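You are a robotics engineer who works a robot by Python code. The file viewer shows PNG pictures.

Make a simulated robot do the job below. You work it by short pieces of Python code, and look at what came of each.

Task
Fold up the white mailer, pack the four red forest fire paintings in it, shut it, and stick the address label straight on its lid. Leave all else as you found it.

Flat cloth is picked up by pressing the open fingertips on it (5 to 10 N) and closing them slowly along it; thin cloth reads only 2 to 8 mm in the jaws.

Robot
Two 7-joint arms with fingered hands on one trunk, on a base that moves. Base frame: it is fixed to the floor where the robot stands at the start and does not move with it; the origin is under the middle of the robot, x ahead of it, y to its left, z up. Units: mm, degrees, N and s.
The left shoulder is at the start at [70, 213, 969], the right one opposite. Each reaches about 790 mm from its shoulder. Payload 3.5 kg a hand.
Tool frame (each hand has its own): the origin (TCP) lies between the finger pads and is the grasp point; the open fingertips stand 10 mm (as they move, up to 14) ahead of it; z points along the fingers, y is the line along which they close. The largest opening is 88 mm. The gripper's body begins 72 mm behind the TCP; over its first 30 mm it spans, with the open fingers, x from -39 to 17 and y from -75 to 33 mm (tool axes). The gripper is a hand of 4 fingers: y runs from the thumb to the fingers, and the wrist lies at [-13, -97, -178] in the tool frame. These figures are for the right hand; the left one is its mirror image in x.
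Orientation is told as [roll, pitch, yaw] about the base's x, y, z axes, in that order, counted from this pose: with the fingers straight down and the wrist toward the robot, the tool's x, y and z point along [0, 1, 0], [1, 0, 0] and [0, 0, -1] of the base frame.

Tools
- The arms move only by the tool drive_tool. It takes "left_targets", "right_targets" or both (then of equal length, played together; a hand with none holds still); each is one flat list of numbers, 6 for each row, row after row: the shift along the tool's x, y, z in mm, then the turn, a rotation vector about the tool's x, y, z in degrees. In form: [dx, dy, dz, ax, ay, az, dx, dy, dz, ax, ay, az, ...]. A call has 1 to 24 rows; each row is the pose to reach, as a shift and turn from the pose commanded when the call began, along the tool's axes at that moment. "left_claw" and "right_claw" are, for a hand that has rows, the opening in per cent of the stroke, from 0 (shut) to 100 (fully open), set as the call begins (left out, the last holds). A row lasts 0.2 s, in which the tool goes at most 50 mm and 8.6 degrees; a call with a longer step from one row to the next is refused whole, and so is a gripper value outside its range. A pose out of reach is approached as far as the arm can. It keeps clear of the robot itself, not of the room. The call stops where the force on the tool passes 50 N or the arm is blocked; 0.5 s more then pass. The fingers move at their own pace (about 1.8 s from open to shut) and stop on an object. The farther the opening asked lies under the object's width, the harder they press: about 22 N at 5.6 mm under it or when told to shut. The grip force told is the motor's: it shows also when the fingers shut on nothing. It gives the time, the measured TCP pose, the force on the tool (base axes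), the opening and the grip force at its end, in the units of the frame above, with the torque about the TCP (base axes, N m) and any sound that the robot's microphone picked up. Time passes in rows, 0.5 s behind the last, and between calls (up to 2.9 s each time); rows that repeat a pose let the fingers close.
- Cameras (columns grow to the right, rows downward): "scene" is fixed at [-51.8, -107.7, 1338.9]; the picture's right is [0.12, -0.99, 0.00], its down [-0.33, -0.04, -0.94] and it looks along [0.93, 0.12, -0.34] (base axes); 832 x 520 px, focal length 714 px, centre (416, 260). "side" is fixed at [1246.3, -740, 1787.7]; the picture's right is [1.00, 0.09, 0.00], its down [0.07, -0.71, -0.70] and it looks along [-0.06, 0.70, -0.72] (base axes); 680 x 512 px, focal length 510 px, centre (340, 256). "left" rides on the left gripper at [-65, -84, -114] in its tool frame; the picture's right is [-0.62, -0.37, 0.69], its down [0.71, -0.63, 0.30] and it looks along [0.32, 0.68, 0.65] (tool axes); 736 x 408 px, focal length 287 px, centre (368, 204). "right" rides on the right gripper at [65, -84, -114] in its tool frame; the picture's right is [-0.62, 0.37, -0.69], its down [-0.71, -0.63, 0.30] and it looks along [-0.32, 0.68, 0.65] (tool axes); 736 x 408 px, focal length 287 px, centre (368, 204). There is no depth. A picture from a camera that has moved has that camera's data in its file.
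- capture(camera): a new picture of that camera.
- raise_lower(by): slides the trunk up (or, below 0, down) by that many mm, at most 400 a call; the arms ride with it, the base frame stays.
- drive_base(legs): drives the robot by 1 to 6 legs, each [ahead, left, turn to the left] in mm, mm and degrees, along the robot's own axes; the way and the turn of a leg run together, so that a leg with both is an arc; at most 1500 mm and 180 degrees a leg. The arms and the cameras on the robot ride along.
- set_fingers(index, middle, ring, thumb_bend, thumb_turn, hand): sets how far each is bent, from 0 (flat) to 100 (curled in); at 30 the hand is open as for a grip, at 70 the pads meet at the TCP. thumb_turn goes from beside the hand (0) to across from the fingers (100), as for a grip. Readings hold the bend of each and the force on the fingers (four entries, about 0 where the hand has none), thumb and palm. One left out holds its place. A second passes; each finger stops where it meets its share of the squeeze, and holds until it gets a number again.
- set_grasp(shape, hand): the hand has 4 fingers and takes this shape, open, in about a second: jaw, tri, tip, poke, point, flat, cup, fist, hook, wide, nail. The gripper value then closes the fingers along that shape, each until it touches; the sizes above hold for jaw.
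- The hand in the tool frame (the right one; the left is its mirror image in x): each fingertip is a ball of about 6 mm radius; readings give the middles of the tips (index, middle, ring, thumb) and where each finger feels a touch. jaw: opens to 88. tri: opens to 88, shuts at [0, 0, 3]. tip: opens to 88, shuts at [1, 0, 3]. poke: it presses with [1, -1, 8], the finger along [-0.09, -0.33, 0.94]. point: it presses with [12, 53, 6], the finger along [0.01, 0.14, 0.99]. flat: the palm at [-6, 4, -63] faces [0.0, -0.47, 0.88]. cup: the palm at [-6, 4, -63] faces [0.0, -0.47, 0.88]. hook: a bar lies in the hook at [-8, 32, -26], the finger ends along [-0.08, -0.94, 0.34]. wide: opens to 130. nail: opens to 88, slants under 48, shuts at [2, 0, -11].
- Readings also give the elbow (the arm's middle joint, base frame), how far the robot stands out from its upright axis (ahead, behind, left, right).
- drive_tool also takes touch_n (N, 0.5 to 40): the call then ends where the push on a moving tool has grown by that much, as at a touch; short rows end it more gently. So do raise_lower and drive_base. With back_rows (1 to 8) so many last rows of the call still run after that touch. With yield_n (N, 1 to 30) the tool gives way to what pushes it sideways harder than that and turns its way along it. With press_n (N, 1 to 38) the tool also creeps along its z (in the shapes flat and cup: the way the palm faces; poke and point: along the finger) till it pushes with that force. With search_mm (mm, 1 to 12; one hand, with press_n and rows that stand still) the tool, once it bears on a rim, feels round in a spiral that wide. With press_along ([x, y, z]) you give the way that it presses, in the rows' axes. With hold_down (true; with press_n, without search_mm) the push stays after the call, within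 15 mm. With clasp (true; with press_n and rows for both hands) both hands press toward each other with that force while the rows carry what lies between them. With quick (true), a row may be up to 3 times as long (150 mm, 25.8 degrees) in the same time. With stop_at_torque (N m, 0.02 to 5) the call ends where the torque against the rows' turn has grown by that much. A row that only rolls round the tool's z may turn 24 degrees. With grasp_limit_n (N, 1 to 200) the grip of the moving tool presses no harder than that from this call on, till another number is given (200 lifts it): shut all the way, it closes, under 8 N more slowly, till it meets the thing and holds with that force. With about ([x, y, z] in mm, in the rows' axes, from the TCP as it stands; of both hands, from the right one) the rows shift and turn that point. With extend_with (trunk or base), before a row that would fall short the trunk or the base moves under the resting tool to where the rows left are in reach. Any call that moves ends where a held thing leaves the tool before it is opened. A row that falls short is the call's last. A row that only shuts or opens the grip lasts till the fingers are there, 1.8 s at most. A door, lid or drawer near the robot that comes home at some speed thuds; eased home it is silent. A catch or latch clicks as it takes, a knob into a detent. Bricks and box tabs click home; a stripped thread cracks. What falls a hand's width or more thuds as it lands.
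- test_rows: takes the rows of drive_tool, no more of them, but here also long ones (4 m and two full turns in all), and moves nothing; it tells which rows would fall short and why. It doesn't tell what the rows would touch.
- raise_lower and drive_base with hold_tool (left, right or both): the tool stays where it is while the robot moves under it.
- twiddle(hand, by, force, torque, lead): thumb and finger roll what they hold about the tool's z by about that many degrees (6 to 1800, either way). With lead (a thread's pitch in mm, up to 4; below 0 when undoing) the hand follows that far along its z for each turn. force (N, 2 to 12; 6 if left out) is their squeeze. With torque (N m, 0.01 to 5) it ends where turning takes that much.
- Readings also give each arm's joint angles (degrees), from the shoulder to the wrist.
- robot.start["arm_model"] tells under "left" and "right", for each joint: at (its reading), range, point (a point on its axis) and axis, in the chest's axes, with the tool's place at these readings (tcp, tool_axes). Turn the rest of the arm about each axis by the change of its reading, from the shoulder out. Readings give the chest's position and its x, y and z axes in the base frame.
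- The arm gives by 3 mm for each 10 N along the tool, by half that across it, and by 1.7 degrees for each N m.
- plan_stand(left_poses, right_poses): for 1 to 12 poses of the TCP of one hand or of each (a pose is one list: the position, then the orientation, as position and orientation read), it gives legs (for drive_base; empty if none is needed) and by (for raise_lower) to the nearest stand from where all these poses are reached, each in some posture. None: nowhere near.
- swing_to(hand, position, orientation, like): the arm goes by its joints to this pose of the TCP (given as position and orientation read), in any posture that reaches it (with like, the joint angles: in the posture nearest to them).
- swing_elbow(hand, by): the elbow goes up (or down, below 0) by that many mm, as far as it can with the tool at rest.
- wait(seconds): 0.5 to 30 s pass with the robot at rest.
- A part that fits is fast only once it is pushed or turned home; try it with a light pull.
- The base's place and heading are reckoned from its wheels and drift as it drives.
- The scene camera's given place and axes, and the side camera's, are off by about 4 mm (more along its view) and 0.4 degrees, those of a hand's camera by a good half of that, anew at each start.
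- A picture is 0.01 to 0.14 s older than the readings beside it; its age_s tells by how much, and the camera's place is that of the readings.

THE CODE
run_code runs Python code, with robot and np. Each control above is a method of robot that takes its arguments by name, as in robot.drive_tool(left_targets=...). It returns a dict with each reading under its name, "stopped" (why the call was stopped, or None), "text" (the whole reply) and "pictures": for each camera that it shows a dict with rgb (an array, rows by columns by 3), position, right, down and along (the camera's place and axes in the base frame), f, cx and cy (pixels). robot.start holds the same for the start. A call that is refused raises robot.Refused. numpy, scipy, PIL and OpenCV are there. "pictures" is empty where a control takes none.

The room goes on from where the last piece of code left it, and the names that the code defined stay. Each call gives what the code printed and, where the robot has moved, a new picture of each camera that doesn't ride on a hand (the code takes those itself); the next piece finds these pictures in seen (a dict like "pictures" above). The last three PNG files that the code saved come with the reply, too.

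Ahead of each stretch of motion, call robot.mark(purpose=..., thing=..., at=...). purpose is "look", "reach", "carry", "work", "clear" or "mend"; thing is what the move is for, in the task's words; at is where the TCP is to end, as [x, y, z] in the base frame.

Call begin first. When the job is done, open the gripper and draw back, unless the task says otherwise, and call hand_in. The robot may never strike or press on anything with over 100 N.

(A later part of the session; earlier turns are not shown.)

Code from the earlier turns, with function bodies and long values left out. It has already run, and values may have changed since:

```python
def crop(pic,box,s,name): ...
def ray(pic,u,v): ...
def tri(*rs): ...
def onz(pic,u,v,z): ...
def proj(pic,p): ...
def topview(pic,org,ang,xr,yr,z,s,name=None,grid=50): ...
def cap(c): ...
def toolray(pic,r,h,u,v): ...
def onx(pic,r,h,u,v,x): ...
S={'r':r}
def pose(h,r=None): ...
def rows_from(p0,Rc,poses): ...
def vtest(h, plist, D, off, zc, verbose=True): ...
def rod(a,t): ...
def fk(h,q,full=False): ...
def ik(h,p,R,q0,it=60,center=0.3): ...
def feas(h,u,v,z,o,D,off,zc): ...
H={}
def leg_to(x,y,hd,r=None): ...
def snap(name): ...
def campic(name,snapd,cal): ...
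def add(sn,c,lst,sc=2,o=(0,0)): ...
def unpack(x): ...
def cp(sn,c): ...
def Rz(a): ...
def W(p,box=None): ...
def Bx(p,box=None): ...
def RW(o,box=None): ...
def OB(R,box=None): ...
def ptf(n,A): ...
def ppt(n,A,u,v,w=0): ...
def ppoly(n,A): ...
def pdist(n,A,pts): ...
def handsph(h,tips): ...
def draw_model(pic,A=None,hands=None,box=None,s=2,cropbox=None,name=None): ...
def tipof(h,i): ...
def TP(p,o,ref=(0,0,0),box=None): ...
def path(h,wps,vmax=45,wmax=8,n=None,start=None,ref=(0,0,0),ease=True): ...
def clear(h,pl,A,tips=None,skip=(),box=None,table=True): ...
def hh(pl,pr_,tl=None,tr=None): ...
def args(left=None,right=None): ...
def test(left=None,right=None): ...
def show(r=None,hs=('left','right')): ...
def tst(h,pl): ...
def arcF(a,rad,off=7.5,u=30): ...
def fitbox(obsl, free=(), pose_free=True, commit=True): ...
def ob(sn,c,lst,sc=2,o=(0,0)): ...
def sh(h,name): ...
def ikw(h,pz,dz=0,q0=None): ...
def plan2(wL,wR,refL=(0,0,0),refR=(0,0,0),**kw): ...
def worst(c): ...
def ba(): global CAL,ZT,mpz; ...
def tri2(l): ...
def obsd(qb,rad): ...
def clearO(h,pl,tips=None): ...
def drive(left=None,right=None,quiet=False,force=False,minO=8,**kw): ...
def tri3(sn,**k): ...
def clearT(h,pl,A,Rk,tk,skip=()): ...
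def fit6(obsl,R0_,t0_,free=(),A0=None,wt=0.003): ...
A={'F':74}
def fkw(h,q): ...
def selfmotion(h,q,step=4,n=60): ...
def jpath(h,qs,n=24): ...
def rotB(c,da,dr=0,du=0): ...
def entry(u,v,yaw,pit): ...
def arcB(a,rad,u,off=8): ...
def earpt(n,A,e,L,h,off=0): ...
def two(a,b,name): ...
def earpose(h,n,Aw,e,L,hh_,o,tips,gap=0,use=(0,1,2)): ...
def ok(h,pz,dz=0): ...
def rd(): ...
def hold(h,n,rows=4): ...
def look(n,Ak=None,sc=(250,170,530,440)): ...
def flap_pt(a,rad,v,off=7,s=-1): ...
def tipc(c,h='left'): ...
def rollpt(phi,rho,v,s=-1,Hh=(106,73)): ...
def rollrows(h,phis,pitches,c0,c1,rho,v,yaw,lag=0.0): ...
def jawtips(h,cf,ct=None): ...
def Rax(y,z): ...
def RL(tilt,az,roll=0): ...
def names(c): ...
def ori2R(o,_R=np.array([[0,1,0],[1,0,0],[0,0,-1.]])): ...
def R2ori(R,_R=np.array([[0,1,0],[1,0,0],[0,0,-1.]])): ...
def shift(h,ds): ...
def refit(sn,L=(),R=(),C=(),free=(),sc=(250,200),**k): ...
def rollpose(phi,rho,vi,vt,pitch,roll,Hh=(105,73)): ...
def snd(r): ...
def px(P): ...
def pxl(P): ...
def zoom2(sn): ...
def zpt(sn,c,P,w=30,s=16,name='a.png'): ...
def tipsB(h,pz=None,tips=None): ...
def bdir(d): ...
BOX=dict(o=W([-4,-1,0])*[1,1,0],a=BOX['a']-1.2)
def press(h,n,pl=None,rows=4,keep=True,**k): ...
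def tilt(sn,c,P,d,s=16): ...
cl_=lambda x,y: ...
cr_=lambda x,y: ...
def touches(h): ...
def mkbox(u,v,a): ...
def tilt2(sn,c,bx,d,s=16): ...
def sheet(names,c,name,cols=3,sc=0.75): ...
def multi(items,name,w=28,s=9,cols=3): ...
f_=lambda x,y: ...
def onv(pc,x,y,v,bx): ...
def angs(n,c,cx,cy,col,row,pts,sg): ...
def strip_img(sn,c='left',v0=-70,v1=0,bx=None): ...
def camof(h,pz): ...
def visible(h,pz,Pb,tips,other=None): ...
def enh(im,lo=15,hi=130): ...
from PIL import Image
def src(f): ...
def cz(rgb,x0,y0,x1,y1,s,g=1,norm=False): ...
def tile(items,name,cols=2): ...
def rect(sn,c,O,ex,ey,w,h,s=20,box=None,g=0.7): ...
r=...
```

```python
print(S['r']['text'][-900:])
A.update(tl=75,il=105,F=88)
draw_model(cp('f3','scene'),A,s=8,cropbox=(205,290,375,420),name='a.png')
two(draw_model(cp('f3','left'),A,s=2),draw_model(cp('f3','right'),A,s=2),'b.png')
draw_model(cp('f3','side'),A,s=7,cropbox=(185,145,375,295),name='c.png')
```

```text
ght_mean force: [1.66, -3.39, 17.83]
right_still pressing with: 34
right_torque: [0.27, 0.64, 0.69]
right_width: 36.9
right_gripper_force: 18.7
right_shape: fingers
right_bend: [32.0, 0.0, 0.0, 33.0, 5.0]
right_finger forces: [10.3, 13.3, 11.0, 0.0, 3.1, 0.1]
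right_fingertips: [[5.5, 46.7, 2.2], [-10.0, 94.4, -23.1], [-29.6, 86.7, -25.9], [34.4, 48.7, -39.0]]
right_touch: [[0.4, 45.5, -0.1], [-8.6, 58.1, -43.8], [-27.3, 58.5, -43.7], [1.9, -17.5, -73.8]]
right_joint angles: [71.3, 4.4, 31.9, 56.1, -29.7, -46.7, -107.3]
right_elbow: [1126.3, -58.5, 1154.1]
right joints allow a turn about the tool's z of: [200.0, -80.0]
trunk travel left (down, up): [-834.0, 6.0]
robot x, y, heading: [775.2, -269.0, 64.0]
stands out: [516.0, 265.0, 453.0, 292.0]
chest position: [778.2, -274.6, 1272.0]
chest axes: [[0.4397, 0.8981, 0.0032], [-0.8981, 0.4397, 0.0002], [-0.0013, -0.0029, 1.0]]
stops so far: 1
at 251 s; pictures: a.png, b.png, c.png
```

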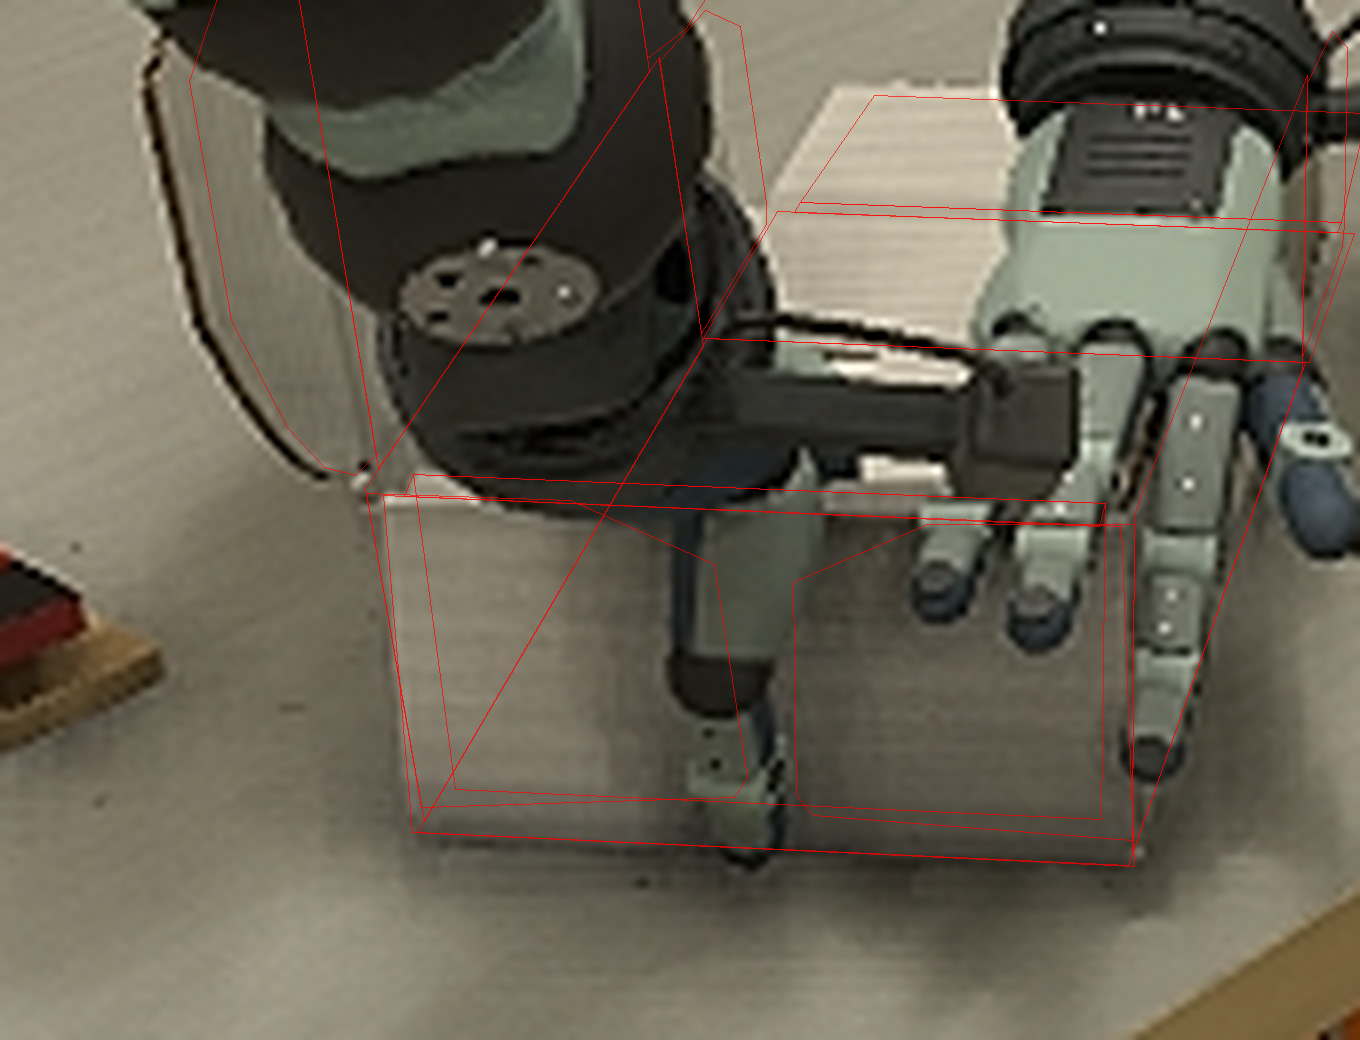

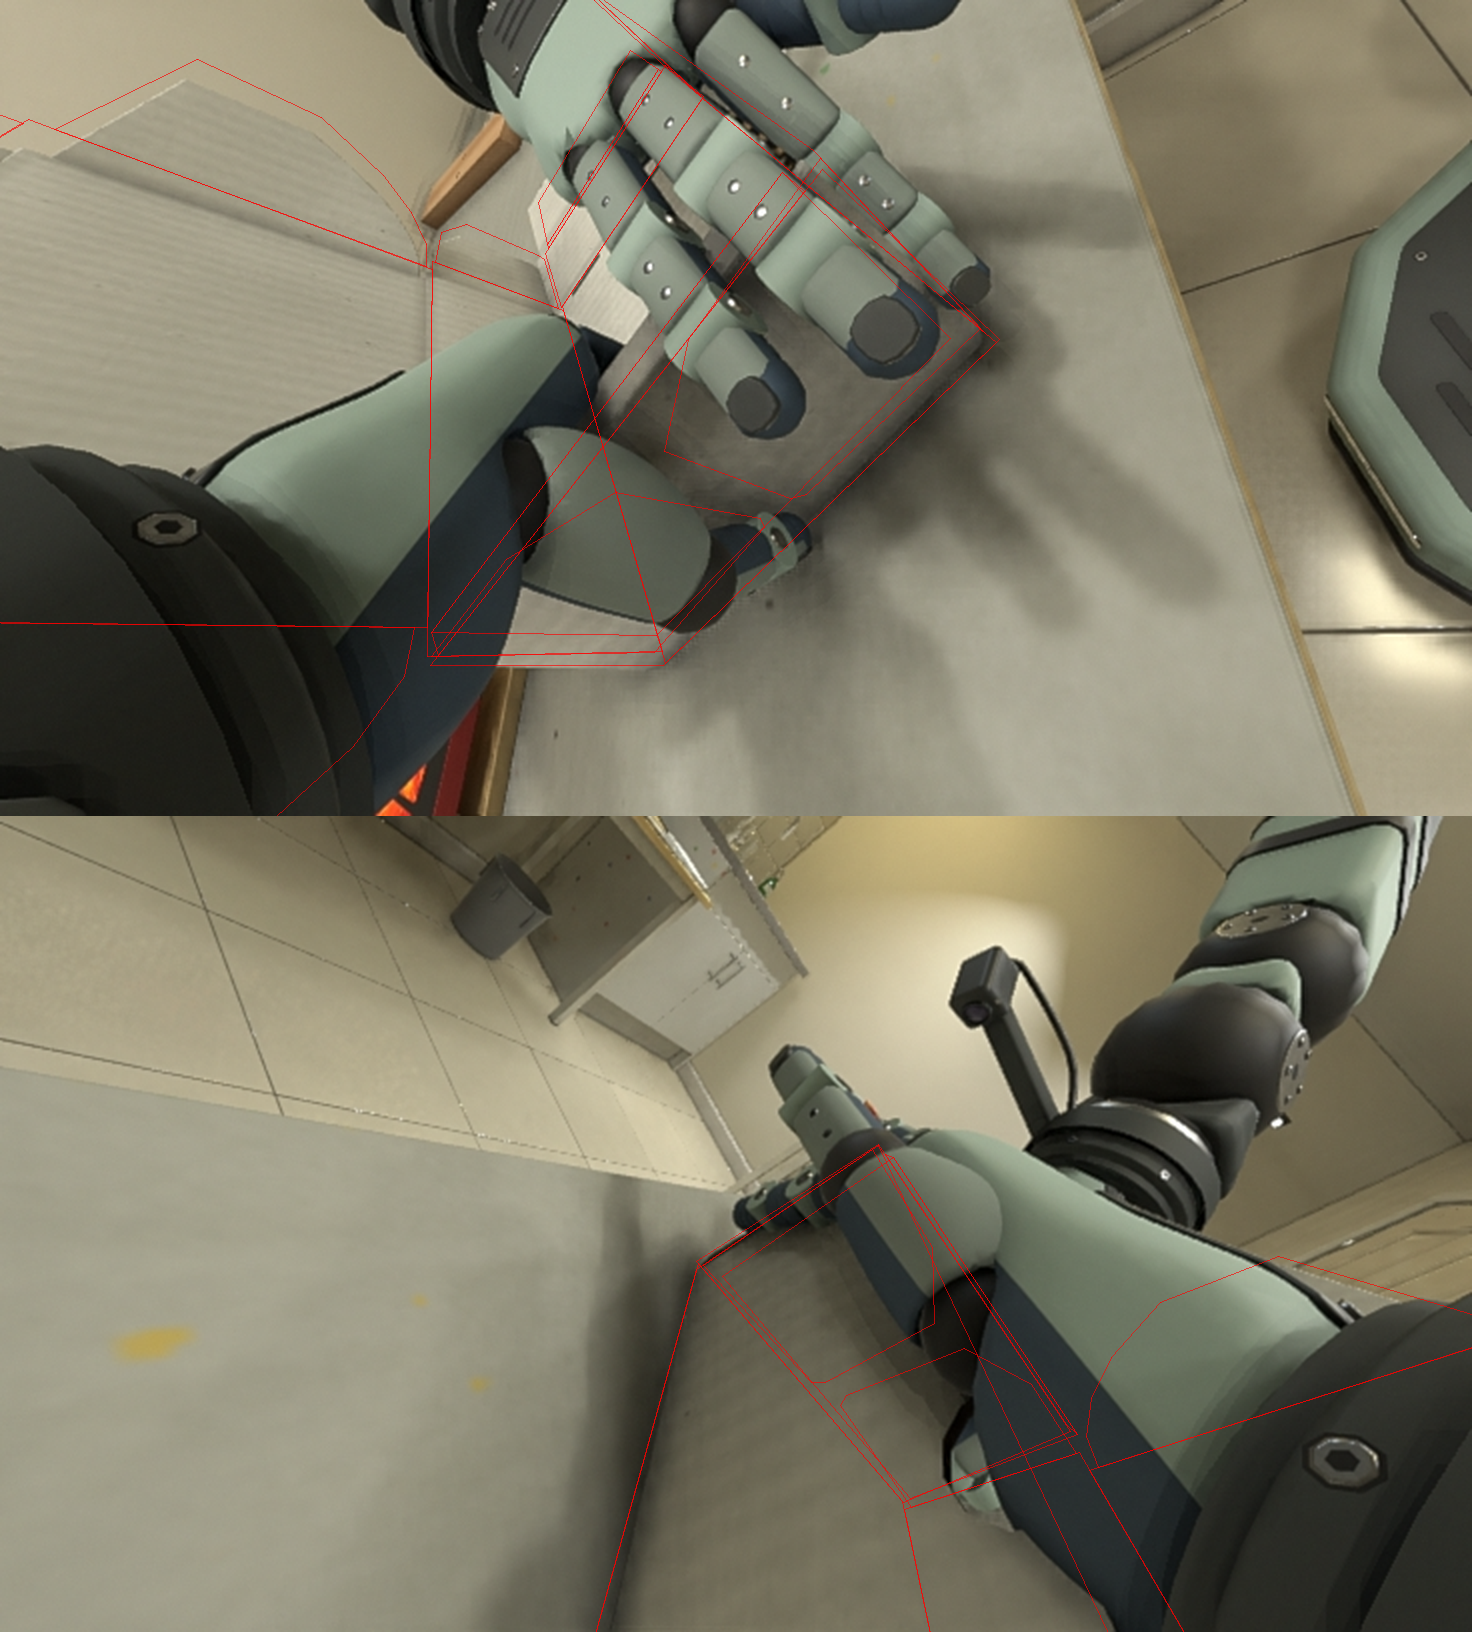

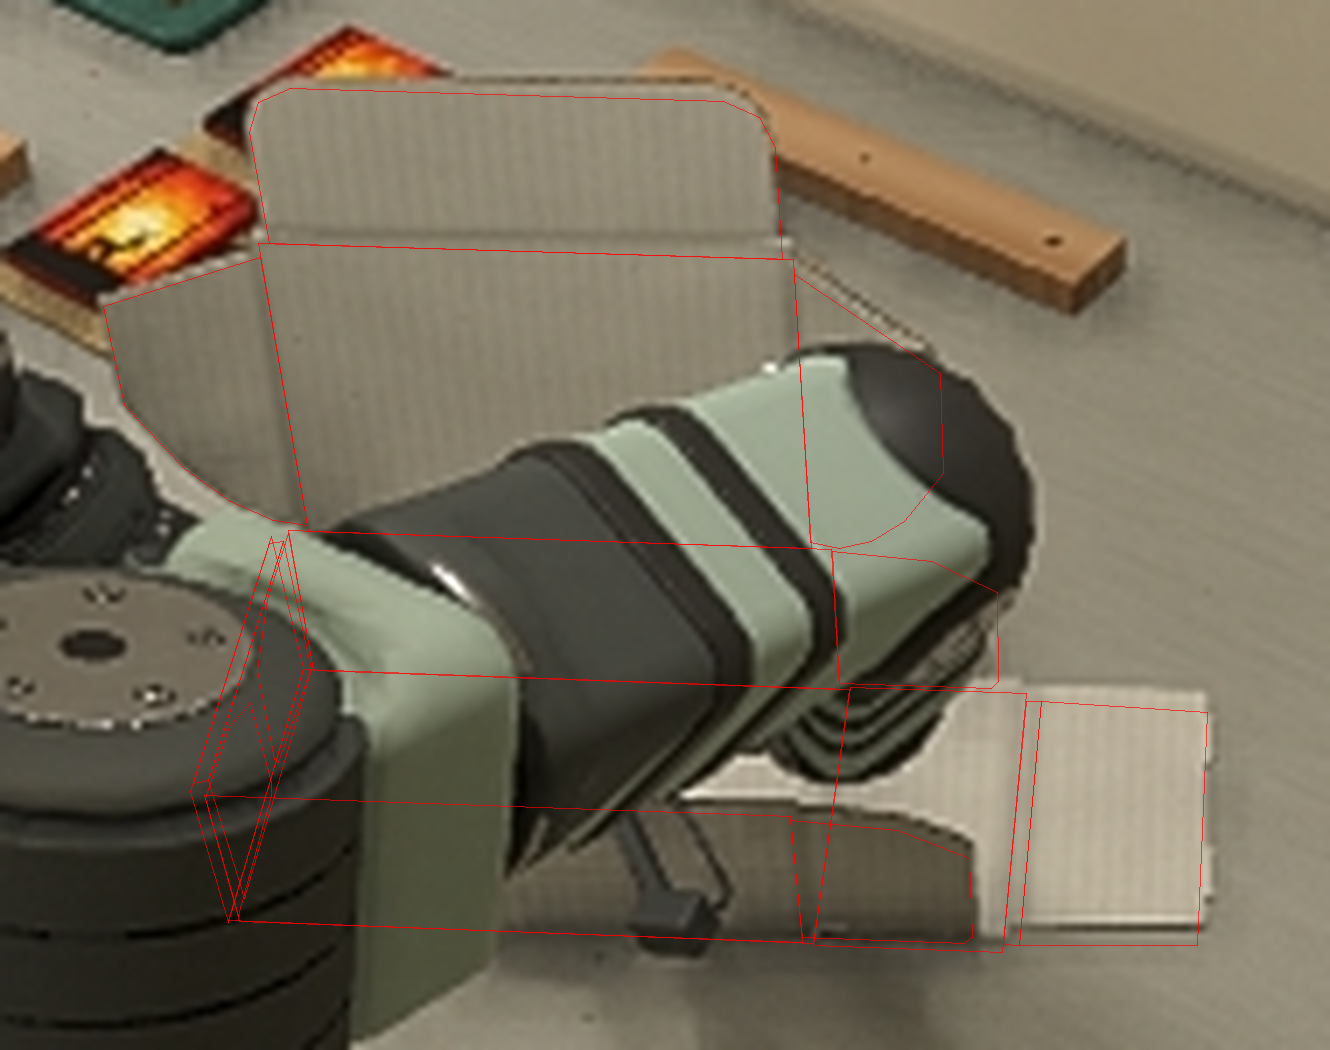

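```python
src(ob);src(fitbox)
o=ob('f3','left',[('ol',-109,68,668,668),('ol',-109,-68,985,340),('lid',97,266,15,150),('wr',158,238,185,80),('lid',97,136,425,270)],2)\
 +ob('f3','scene',[('ol',-179,68,385,500),('ol',-109,68,415,843),('ol',-109,-68,1135,855),('ir',250.5,61,838,88),('wl',-158,238,148,65),('wl',-158,194,195,320)],8,(205,290))\
 +ob('f3','side',[('lid',-97,266,258,232),('lid',97,266,793,238),('wl',-158,238,103,298),('ir',250.5,61,1205,692),('ir',250.5,-61,1200,927)],7,(185,145))
fitbox(o,free=('B','lid','ol','wl','wr'))
draw_model(cp('f3','scene'),A,s=8,cropbox=(205,290,375,420),name='a.png')
two(draw_model(cp('f3','left'),A,s=2),draw_model(cp('f3','right'),A,s=2),'b.png')
show()
```

```text
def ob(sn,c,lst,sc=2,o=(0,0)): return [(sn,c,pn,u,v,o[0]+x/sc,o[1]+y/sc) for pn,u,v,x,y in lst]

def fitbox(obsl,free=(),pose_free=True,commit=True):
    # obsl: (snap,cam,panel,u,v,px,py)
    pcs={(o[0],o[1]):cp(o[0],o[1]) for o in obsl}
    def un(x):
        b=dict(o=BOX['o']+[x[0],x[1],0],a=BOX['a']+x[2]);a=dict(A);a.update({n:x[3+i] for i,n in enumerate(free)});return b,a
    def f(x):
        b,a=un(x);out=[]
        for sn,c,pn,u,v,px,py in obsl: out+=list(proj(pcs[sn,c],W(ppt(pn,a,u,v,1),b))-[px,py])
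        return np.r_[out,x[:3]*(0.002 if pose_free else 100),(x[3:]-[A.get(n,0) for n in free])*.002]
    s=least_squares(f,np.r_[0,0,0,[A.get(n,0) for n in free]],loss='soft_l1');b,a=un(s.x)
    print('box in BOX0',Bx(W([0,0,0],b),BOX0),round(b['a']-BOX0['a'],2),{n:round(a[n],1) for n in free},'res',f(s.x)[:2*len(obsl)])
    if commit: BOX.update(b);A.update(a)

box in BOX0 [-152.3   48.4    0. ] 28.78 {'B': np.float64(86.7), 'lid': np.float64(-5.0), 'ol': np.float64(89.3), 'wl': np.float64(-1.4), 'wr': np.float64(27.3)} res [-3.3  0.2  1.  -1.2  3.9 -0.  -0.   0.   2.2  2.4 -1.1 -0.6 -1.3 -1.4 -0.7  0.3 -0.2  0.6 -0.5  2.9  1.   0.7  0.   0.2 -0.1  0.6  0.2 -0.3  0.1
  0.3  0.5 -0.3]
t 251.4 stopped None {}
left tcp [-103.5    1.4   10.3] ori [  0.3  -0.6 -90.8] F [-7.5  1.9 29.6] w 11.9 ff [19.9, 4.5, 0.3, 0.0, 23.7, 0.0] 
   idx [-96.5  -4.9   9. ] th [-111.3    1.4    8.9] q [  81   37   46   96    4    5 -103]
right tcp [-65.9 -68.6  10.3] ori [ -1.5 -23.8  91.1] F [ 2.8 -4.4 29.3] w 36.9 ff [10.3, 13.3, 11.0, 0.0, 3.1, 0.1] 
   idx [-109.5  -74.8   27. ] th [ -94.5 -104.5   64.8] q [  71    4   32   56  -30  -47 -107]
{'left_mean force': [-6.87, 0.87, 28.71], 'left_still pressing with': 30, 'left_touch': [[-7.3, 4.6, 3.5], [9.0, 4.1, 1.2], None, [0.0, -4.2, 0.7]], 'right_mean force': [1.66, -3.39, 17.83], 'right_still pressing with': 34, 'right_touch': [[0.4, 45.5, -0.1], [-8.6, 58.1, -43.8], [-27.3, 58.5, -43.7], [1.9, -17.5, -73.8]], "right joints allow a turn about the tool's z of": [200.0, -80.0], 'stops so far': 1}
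at 251 s; pictures: a.png, b.png
```

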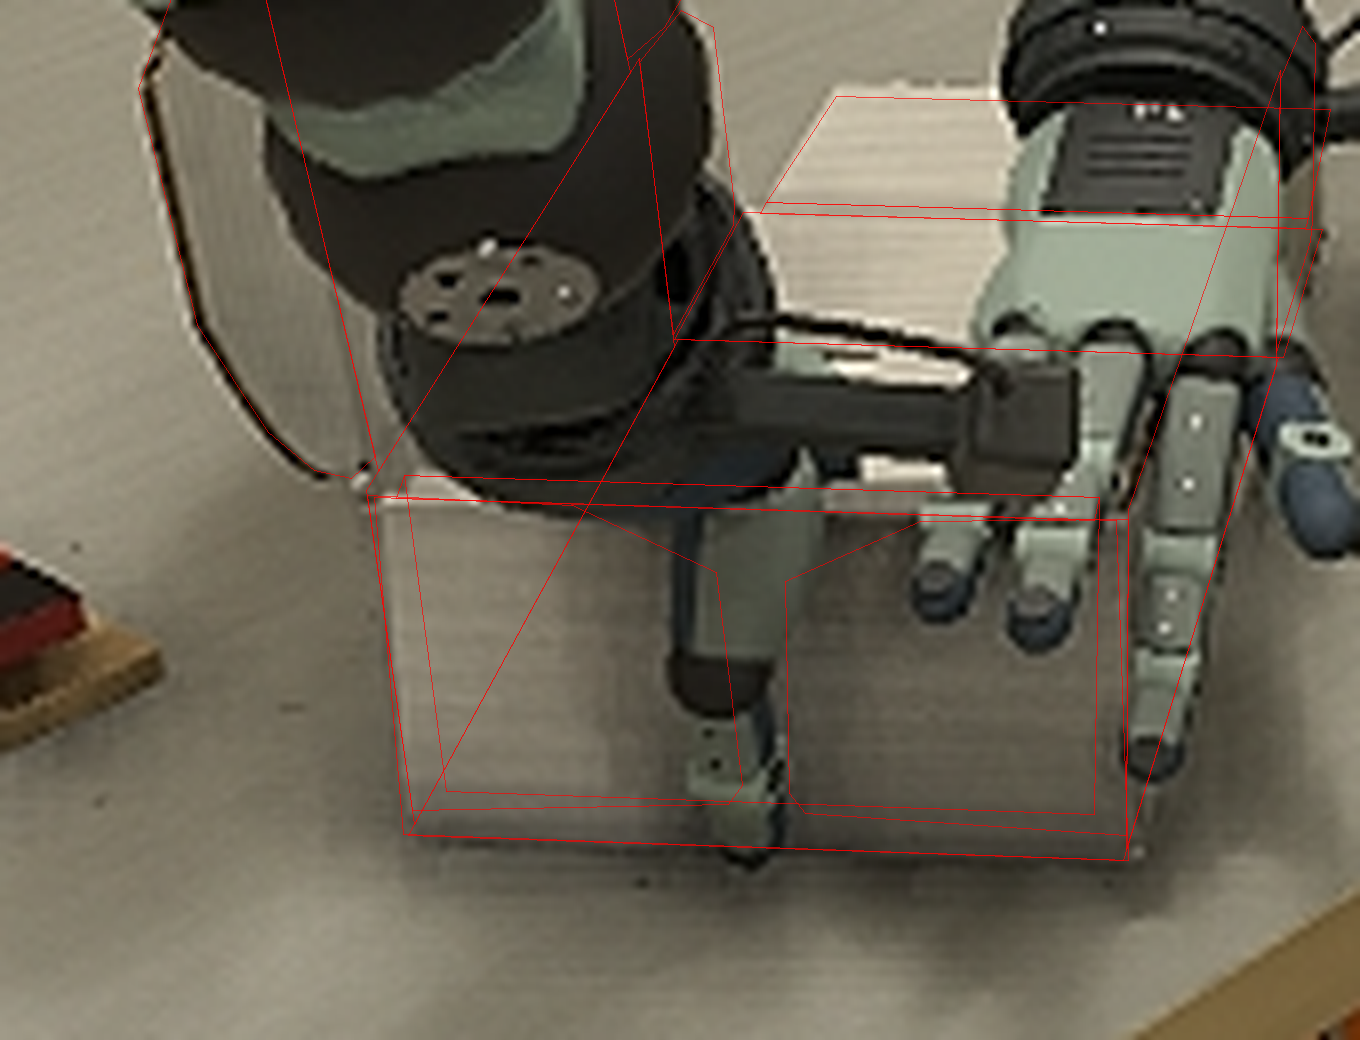

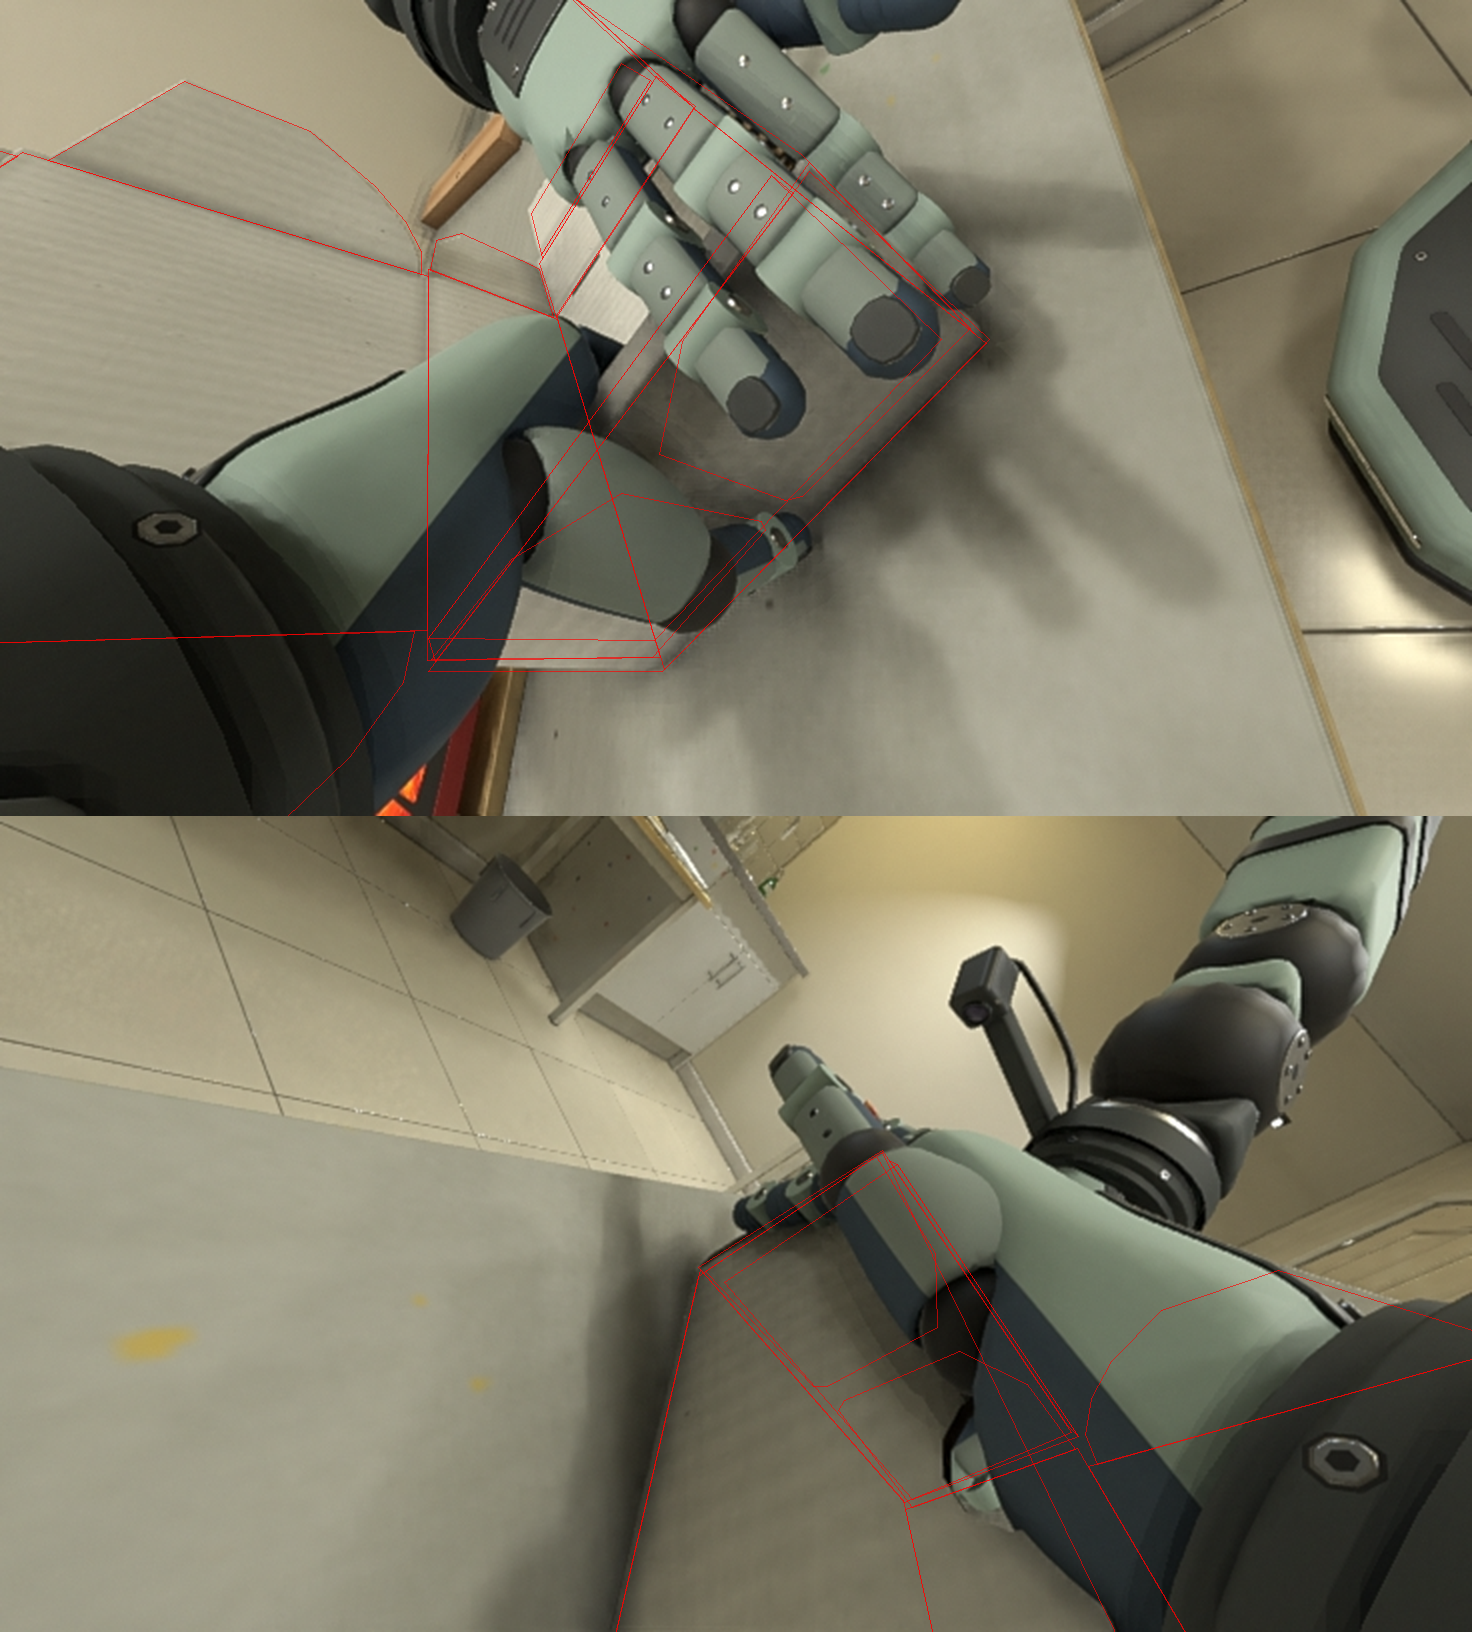

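```python
A.update(B=82.5,lid=-0.5)
robot.mark(purpose='work',thing='white mailer: push the left inner wall home',at=[round(float(x)) for x in W([-107,1,11])])
r=drive(left=shift('left',[(-2,0,2),(-4,0,4),(-6,0,6),(-6,0,6),(-6,0,6)]),force=True);print(snd(r));show(hs=('right',))
print(r['left_fingertips'])
```

```text
t 252.5 stopped None {}
left tcp [-105.7    2.2   10.9] ori [  0.2  -0.7 -91. ] F [ 6.4  2.4 12.3] w 11.4 ff [17.9, 7.2, 2.4, 0.0, 16.4, 0.0] 
   idx [-95.7  -4.4   8.7] th [-111.5    1.9   11. ] q [  81   38   45   97    3    5 -104]
{'left_mean force': [5.65, 1.21, 12.79], 'left_touch': [[-6.1, 8.1, 2.9], [9.3, 7.2, 1.9], [23.5, 7.6, -0.2], [0.0, -2.0, -0.2]], 'right_mean force': [-1.23, -2.82, 33.55], 'right_still pressing with': 34, 'right_touch': [[0.3, 46.4, -9.5], [-9.3, 58.4, -44.0], [-26.9, 57.9, -43.6], [3.5, -19.5, -74.5]], "left joints allow a turn about the tool's z of": [140.0, -140.0], 'stops so far': 1}
SOUND: []
None
t 252.5 stopped None {}
right tcp [-65.2 -66.7   9.9] ori [ -2.  -23.6  92.4] F [-1.4 -2.6 33.2] w 36.5 ff [4.0, 13.0, 9.7, 0.0, 32.9, 0.1] 
   idx [-113.1  -73.8   30.3] th [ -91.4 -105.1   64.1] q [  72    4   31   56  -30  -47 -108]
{'left_mean force': [5.65, 1.21, 12.79], 'left_touch': [[-6.1, 8.1, 2.9], [9.3, 7.2, 1.9], [23.5, 7.6, -0.2], [0.0, -2.0, -0.2]], 'right_mean force': [-1.23, -2.82, 33.55], 'right_still pressing with': 34, 'right_touch': [[0.3, 46.4, -9.5], [-9.3, 58.4, -44.0], [-26.9, 57.9, -43.6], [3.5, -19.5, -74.5]], "left joints allow a turn about the tool's z of": [140.0, -140.0], 'stops so far': 1}
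[[-6.4, 10.1, 2.3], [8.5, 10.7, 2.5], [22.9, 11.3, -1.7], [-0.4, -5.7, -0.2]]
at 253 s; pictures: scene, side
```

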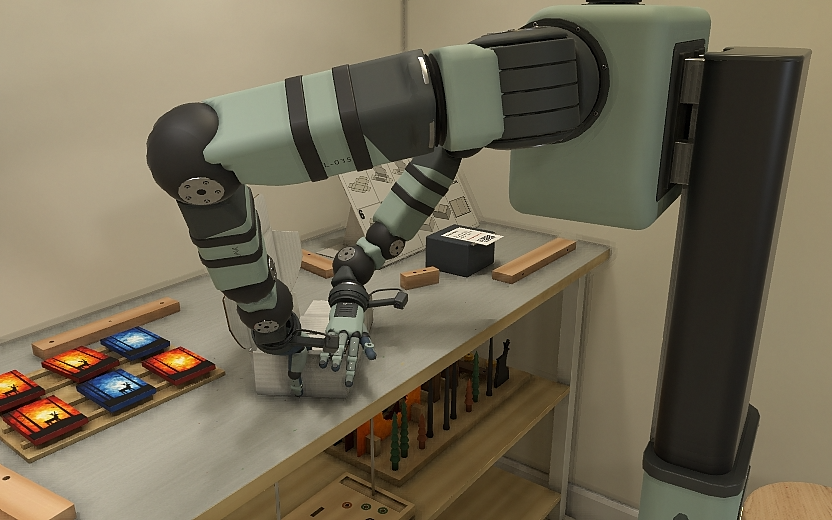

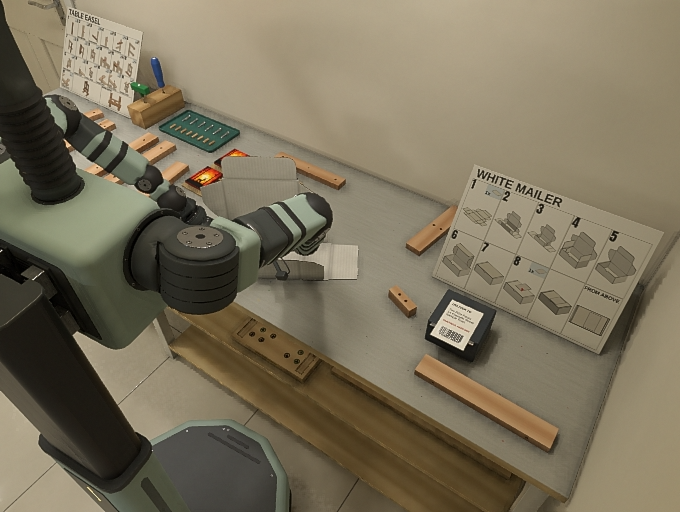

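```python
j0=sh('left','jaw0');print(j0)
iref=j0[0]
Ab=dict(A)
for ori in [(0,-40,-125),(0,-30,-120),(0,-45,-115),(0,-20,-125),(0,-35,-135)]:
    pz=TP([-96,85,52],ori,ref=iref)
    print(ori,ok('left',pz),clear('left',[pz],Ab,j0),clear('left',[pz],Ab,j0,skip=('idx','mid','ring','th')),clearO('left',[pz]))
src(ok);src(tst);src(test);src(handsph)
```

```text
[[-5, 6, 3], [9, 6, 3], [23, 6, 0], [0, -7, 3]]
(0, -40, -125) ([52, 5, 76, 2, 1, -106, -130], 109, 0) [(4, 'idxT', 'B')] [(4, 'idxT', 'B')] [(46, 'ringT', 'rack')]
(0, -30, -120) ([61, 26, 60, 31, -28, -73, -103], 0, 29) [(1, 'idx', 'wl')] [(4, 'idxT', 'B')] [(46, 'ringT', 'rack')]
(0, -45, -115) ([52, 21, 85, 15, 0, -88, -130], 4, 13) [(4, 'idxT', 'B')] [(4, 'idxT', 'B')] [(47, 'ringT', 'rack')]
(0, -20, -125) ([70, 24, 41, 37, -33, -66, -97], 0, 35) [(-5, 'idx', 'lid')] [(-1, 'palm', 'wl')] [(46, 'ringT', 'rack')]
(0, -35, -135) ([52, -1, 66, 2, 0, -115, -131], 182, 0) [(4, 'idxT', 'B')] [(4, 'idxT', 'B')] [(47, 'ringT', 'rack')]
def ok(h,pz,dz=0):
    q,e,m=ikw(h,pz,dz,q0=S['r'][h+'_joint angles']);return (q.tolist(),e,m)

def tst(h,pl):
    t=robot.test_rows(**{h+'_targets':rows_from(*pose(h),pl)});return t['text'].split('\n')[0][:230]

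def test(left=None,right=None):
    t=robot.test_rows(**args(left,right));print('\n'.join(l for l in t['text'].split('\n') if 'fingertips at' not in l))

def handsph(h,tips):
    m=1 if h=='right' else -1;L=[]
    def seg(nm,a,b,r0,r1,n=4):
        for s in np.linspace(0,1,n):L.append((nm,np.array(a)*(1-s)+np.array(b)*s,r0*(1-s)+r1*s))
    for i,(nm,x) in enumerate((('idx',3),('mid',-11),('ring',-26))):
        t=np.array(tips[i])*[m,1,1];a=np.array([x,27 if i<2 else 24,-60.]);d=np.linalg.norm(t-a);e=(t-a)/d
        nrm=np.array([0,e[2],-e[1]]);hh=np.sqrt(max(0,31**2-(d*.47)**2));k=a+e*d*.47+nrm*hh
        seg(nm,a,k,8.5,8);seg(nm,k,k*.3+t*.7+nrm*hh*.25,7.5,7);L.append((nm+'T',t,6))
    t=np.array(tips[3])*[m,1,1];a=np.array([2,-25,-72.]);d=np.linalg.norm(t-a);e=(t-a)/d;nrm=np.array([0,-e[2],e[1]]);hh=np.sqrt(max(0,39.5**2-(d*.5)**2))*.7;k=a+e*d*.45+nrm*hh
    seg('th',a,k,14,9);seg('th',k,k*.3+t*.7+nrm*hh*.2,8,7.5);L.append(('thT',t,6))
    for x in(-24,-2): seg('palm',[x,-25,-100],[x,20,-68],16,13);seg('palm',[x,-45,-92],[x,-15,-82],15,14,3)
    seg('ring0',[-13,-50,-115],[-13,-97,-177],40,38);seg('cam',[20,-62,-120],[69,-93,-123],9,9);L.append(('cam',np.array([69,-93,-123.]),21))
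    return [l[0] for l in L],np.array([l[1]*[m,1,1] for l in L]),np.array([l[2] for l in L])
at 253 s; pictures: none, as the robot has not moved
```

```python
res=[]
for ro in (-30,-15,0,15):
  for pi in (-50,-40,-30,-20):
    for ya in (-120,-105,-90,-75):
        R_=Rz(BOX['a'])@Rz(ya)@Rax([0,1,0],ro)@Rz(-BOX['a'])@RW((0,pi,0)) if False else RW((ro,pi,ya))
        pz=TP([-97,85,54],R_,ref=iref);c=clear('left',[pz],Ab,j0,skip=('idxT',))[0]
        if c[0]<2: continue
        q,e,m=ok('left',pz)
        if e<1: res.append((m,c,(ro,pi,ya),q))
for x in sorted(res,key=lambda x:-x[0])[:14]:print(x)
```

```text
(60, (4, 'idx', 'B'), (-15, -20, -90), [75, 37, 44, 63, -22, -40, -86])
(56, (7, 'thT', 'eBl'), (-30, -20, -75), [67, 38, 55, 58, -21, -43, -75])
(50, (5, 'idx', 'B'), (-15, -30, -90), [65, 37, 53, 54, -34, -47, -85])
(48, (6, 'idx', 'B'), (-30, -30, -75), [58, 37, 63, 50, -33, -50, -74])
(41, (4, 'idx', 'B'), (-15, -20, -105), [70, 28, 47, 43, -24, -61, -88])
(38, (5, 'idx', 'B'), (-15, -40, -90), [51, 33, 70, 40, -39, -59, -86])
(36, (6, 'idx', 'B'), (-30, -40, -75), [46, 33, 80, 38, -36, -62, -79])
(35, (2, 'palm', 'wl'), (-15, -50, -75), [41, 37, 79, 48, -49, -46, -88])
(34, (7, 'idx', 'B'), (-30, -20, -90), [63, 28, 60, 36, -15, -67, -81])
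(28, (5, 'idx', 'B'), (-15, -30, -105), [60, 26, 65, 30, -19, -74, -97])
(26, (5, 'idx', 'eBl'), (-15, -50, -90), [43, 28, 94, 28, -22, -76, -103])
(25, (6, 'idx', 'B'), (-30, -50, -75), [40, 26, 101, 27, -17, -77, -100])
(25, (3, 'idx', 'B'), (0, -50, -105), [44, 27, 92, 27, -23, -78, -111])
(21, (7, 'idx', 'B'), (-30, -30, -90), [56, 24, 76, 23, -6, -79, -96])
at 253 s; pictures: none, as the robot has not moved
```

```python
robot.mark(purpose='clear',thing='white mailer: let go of the left wall',at=[round(float(x)) for x in W([-105,2,22])])
r=drive(left=shift('left',[(1.5,0,3),(2,0,5),(2,0,8),(2,0,12)]),left_claw=27,force=True);print(snd(r));show(hs=('right',))
print(r['left_fingertips'],r['left_shape'])
snap('f4')
tile([cz(H[n]['left']['rgb'],285,105,385,225,6,0.7,True) for n in ('f3','f4')],'a.png',2)
```

```text
t 254.5 stopped None {}
left tcp [-109.4   -0.3   14.8] ori [  0.    0.2 -91.1] F [ 2.8 -0.4  1.6] w 24.9 ff [0.7, 0.3, 0.4, 0.0, 0.0, 0.1] 
   idx [-90.6  -5.5  11.6] th [-127.7    0.2   11.2] q [  82   38   45   98    4    5 -103]
{'left_touch': [[-4.9, 12.4, 2.9], None, [22.8, 14.2, 1.4], None], 'right_still pressing with': 34, 'right_touch': [[1.2, 46.0, -0.4], [-8.6, 58.0, -44.1], [-26.7, 57.3, -44.3], [2.5, -18.8, -73.5]], "left joints allow a turn about the tool's z of": [140.0, -90.0], 'stops so far': 1}
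SOUND: []
None
t 254.5 stopped None {}
right tcp [-66.3 -67.   10.2] ori [ -2.1 -23.4  91. ] F [ 0.4 -7.7 35. ] w 37.2 ff [5.4, 12.3, 10.2, 0.0, 16.5, 0.0] 
   idx [-111.2  -72.8   26.1] th [ -93.3 -104.2   64.9] q [  72    4   31   58  -30  -45 -108]
{'left_touch': [[-4.9, 12.4, 2.9], None, [22.8, 14.2, 1.4], None], 'right_still pressing with': 34, 'right_touch': [[1.2, 46.0, -0.4], [-8.6, 58.0, -44.1], [-26.7, 57.3, -44.3], [2.5, -18.8, -73.5]], "left joints allow a turn about the tool's z of": [140.0, -90.0], 'stops so far': 1}
[[-4.8, 18.9, 3.1], [10.4, 19.0, 2.5], [22.9, 18.8, 2.4], [0.1, -18.3, 3.6]] jaw
at 255 s; pictures: scene, side, a.png
```

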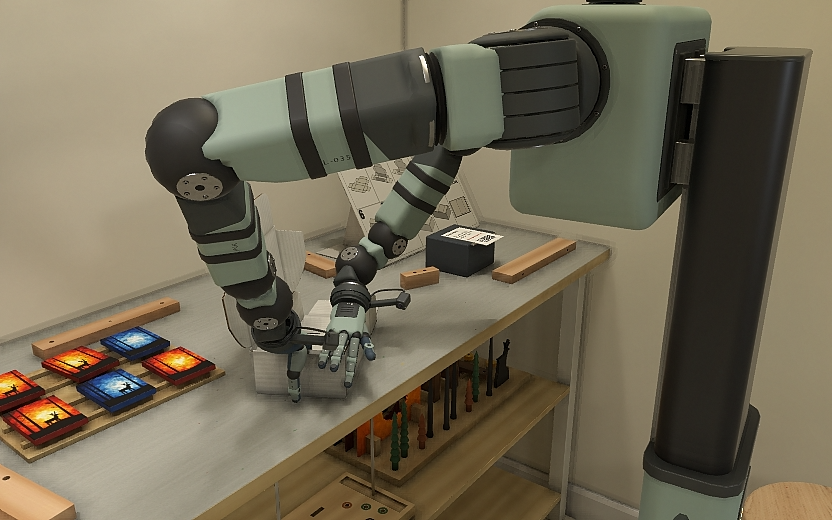

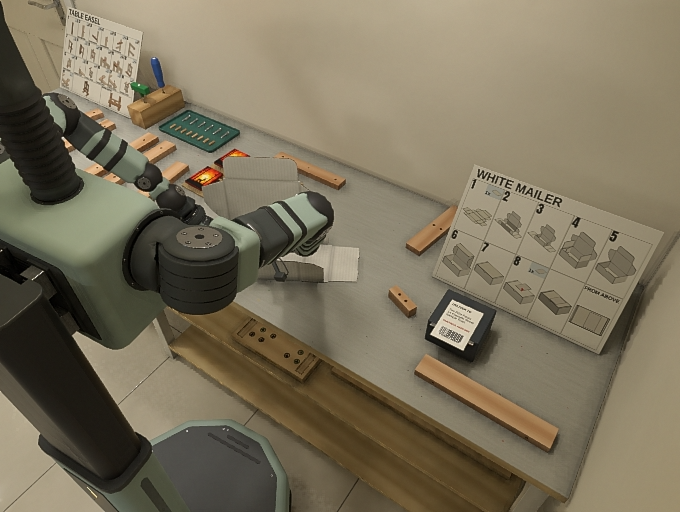

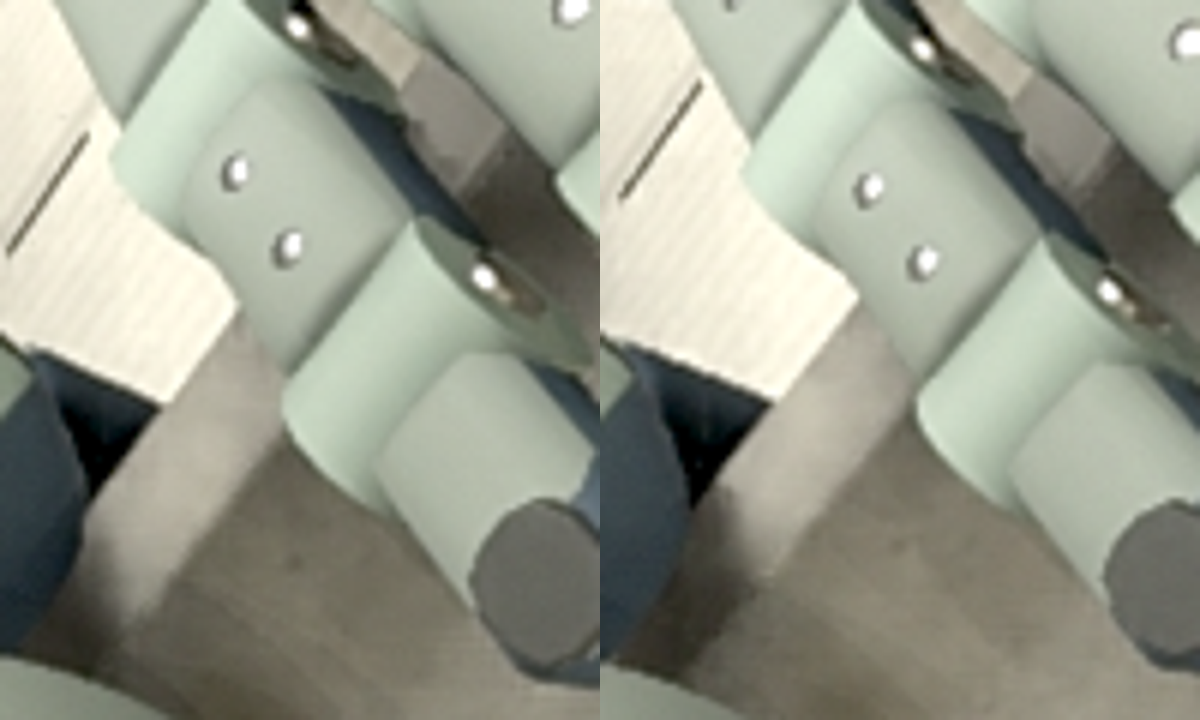

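```python
def onplane(pic,px,py,ax,val,box=None):
    d=np.array(pic['along'])+np.array(pic['right'])*(px-pic['cx'])/pic['f']+np.array(pic['down'])*(py-pic['cy'])/pic['f']
    o=Bx(pic['position'],box);e=Bx(np.array(pic['position'])+d*100,box)-o
    return o+e*(val-o[ax])/e[ax]
pic=cp('f4','left')
for nm,(x,y) in dict(PIP=(325,50),DIP=(510,293)).items():
    print(nm,onplane(pic,285+x/6,105+y/6,1,-46.5).round(1))
print(tipsB('right').round(1))
for nm,(x,y) in dict(inner=(200,370),outer=(260,470)).items():
    print(nm,[onplane(pic,285+x/6,105+y/6,2,z).round(1) for z in (70,72,74)])
cz(H['f4']['left']['rgb'],280,40,480,230,7,0.8,True).save('a.png')
```

```text
PIP [-88.4 -46.5  73.3]
DIP [-122.   -46.5   74. ]
[[-111.2  -72.8   26.1]
 [-144.   -58.7   69. ]
 [-135.4  -40.5   68.4]
 [ -93.3 -104.2   64.9]]
inner [array([-94.2, -23.8,  70. ]), array([-97.5, -25.1,  72. ]), array([-100.9,  -26.4,   74. ])]
outer [array([-107.5,  -24.5,   70. ]), array([-110.4,  -25.8,   72. ]), array([-113.3,  -27.1,   74. ])]
at 255 s; pictures: a.png
```

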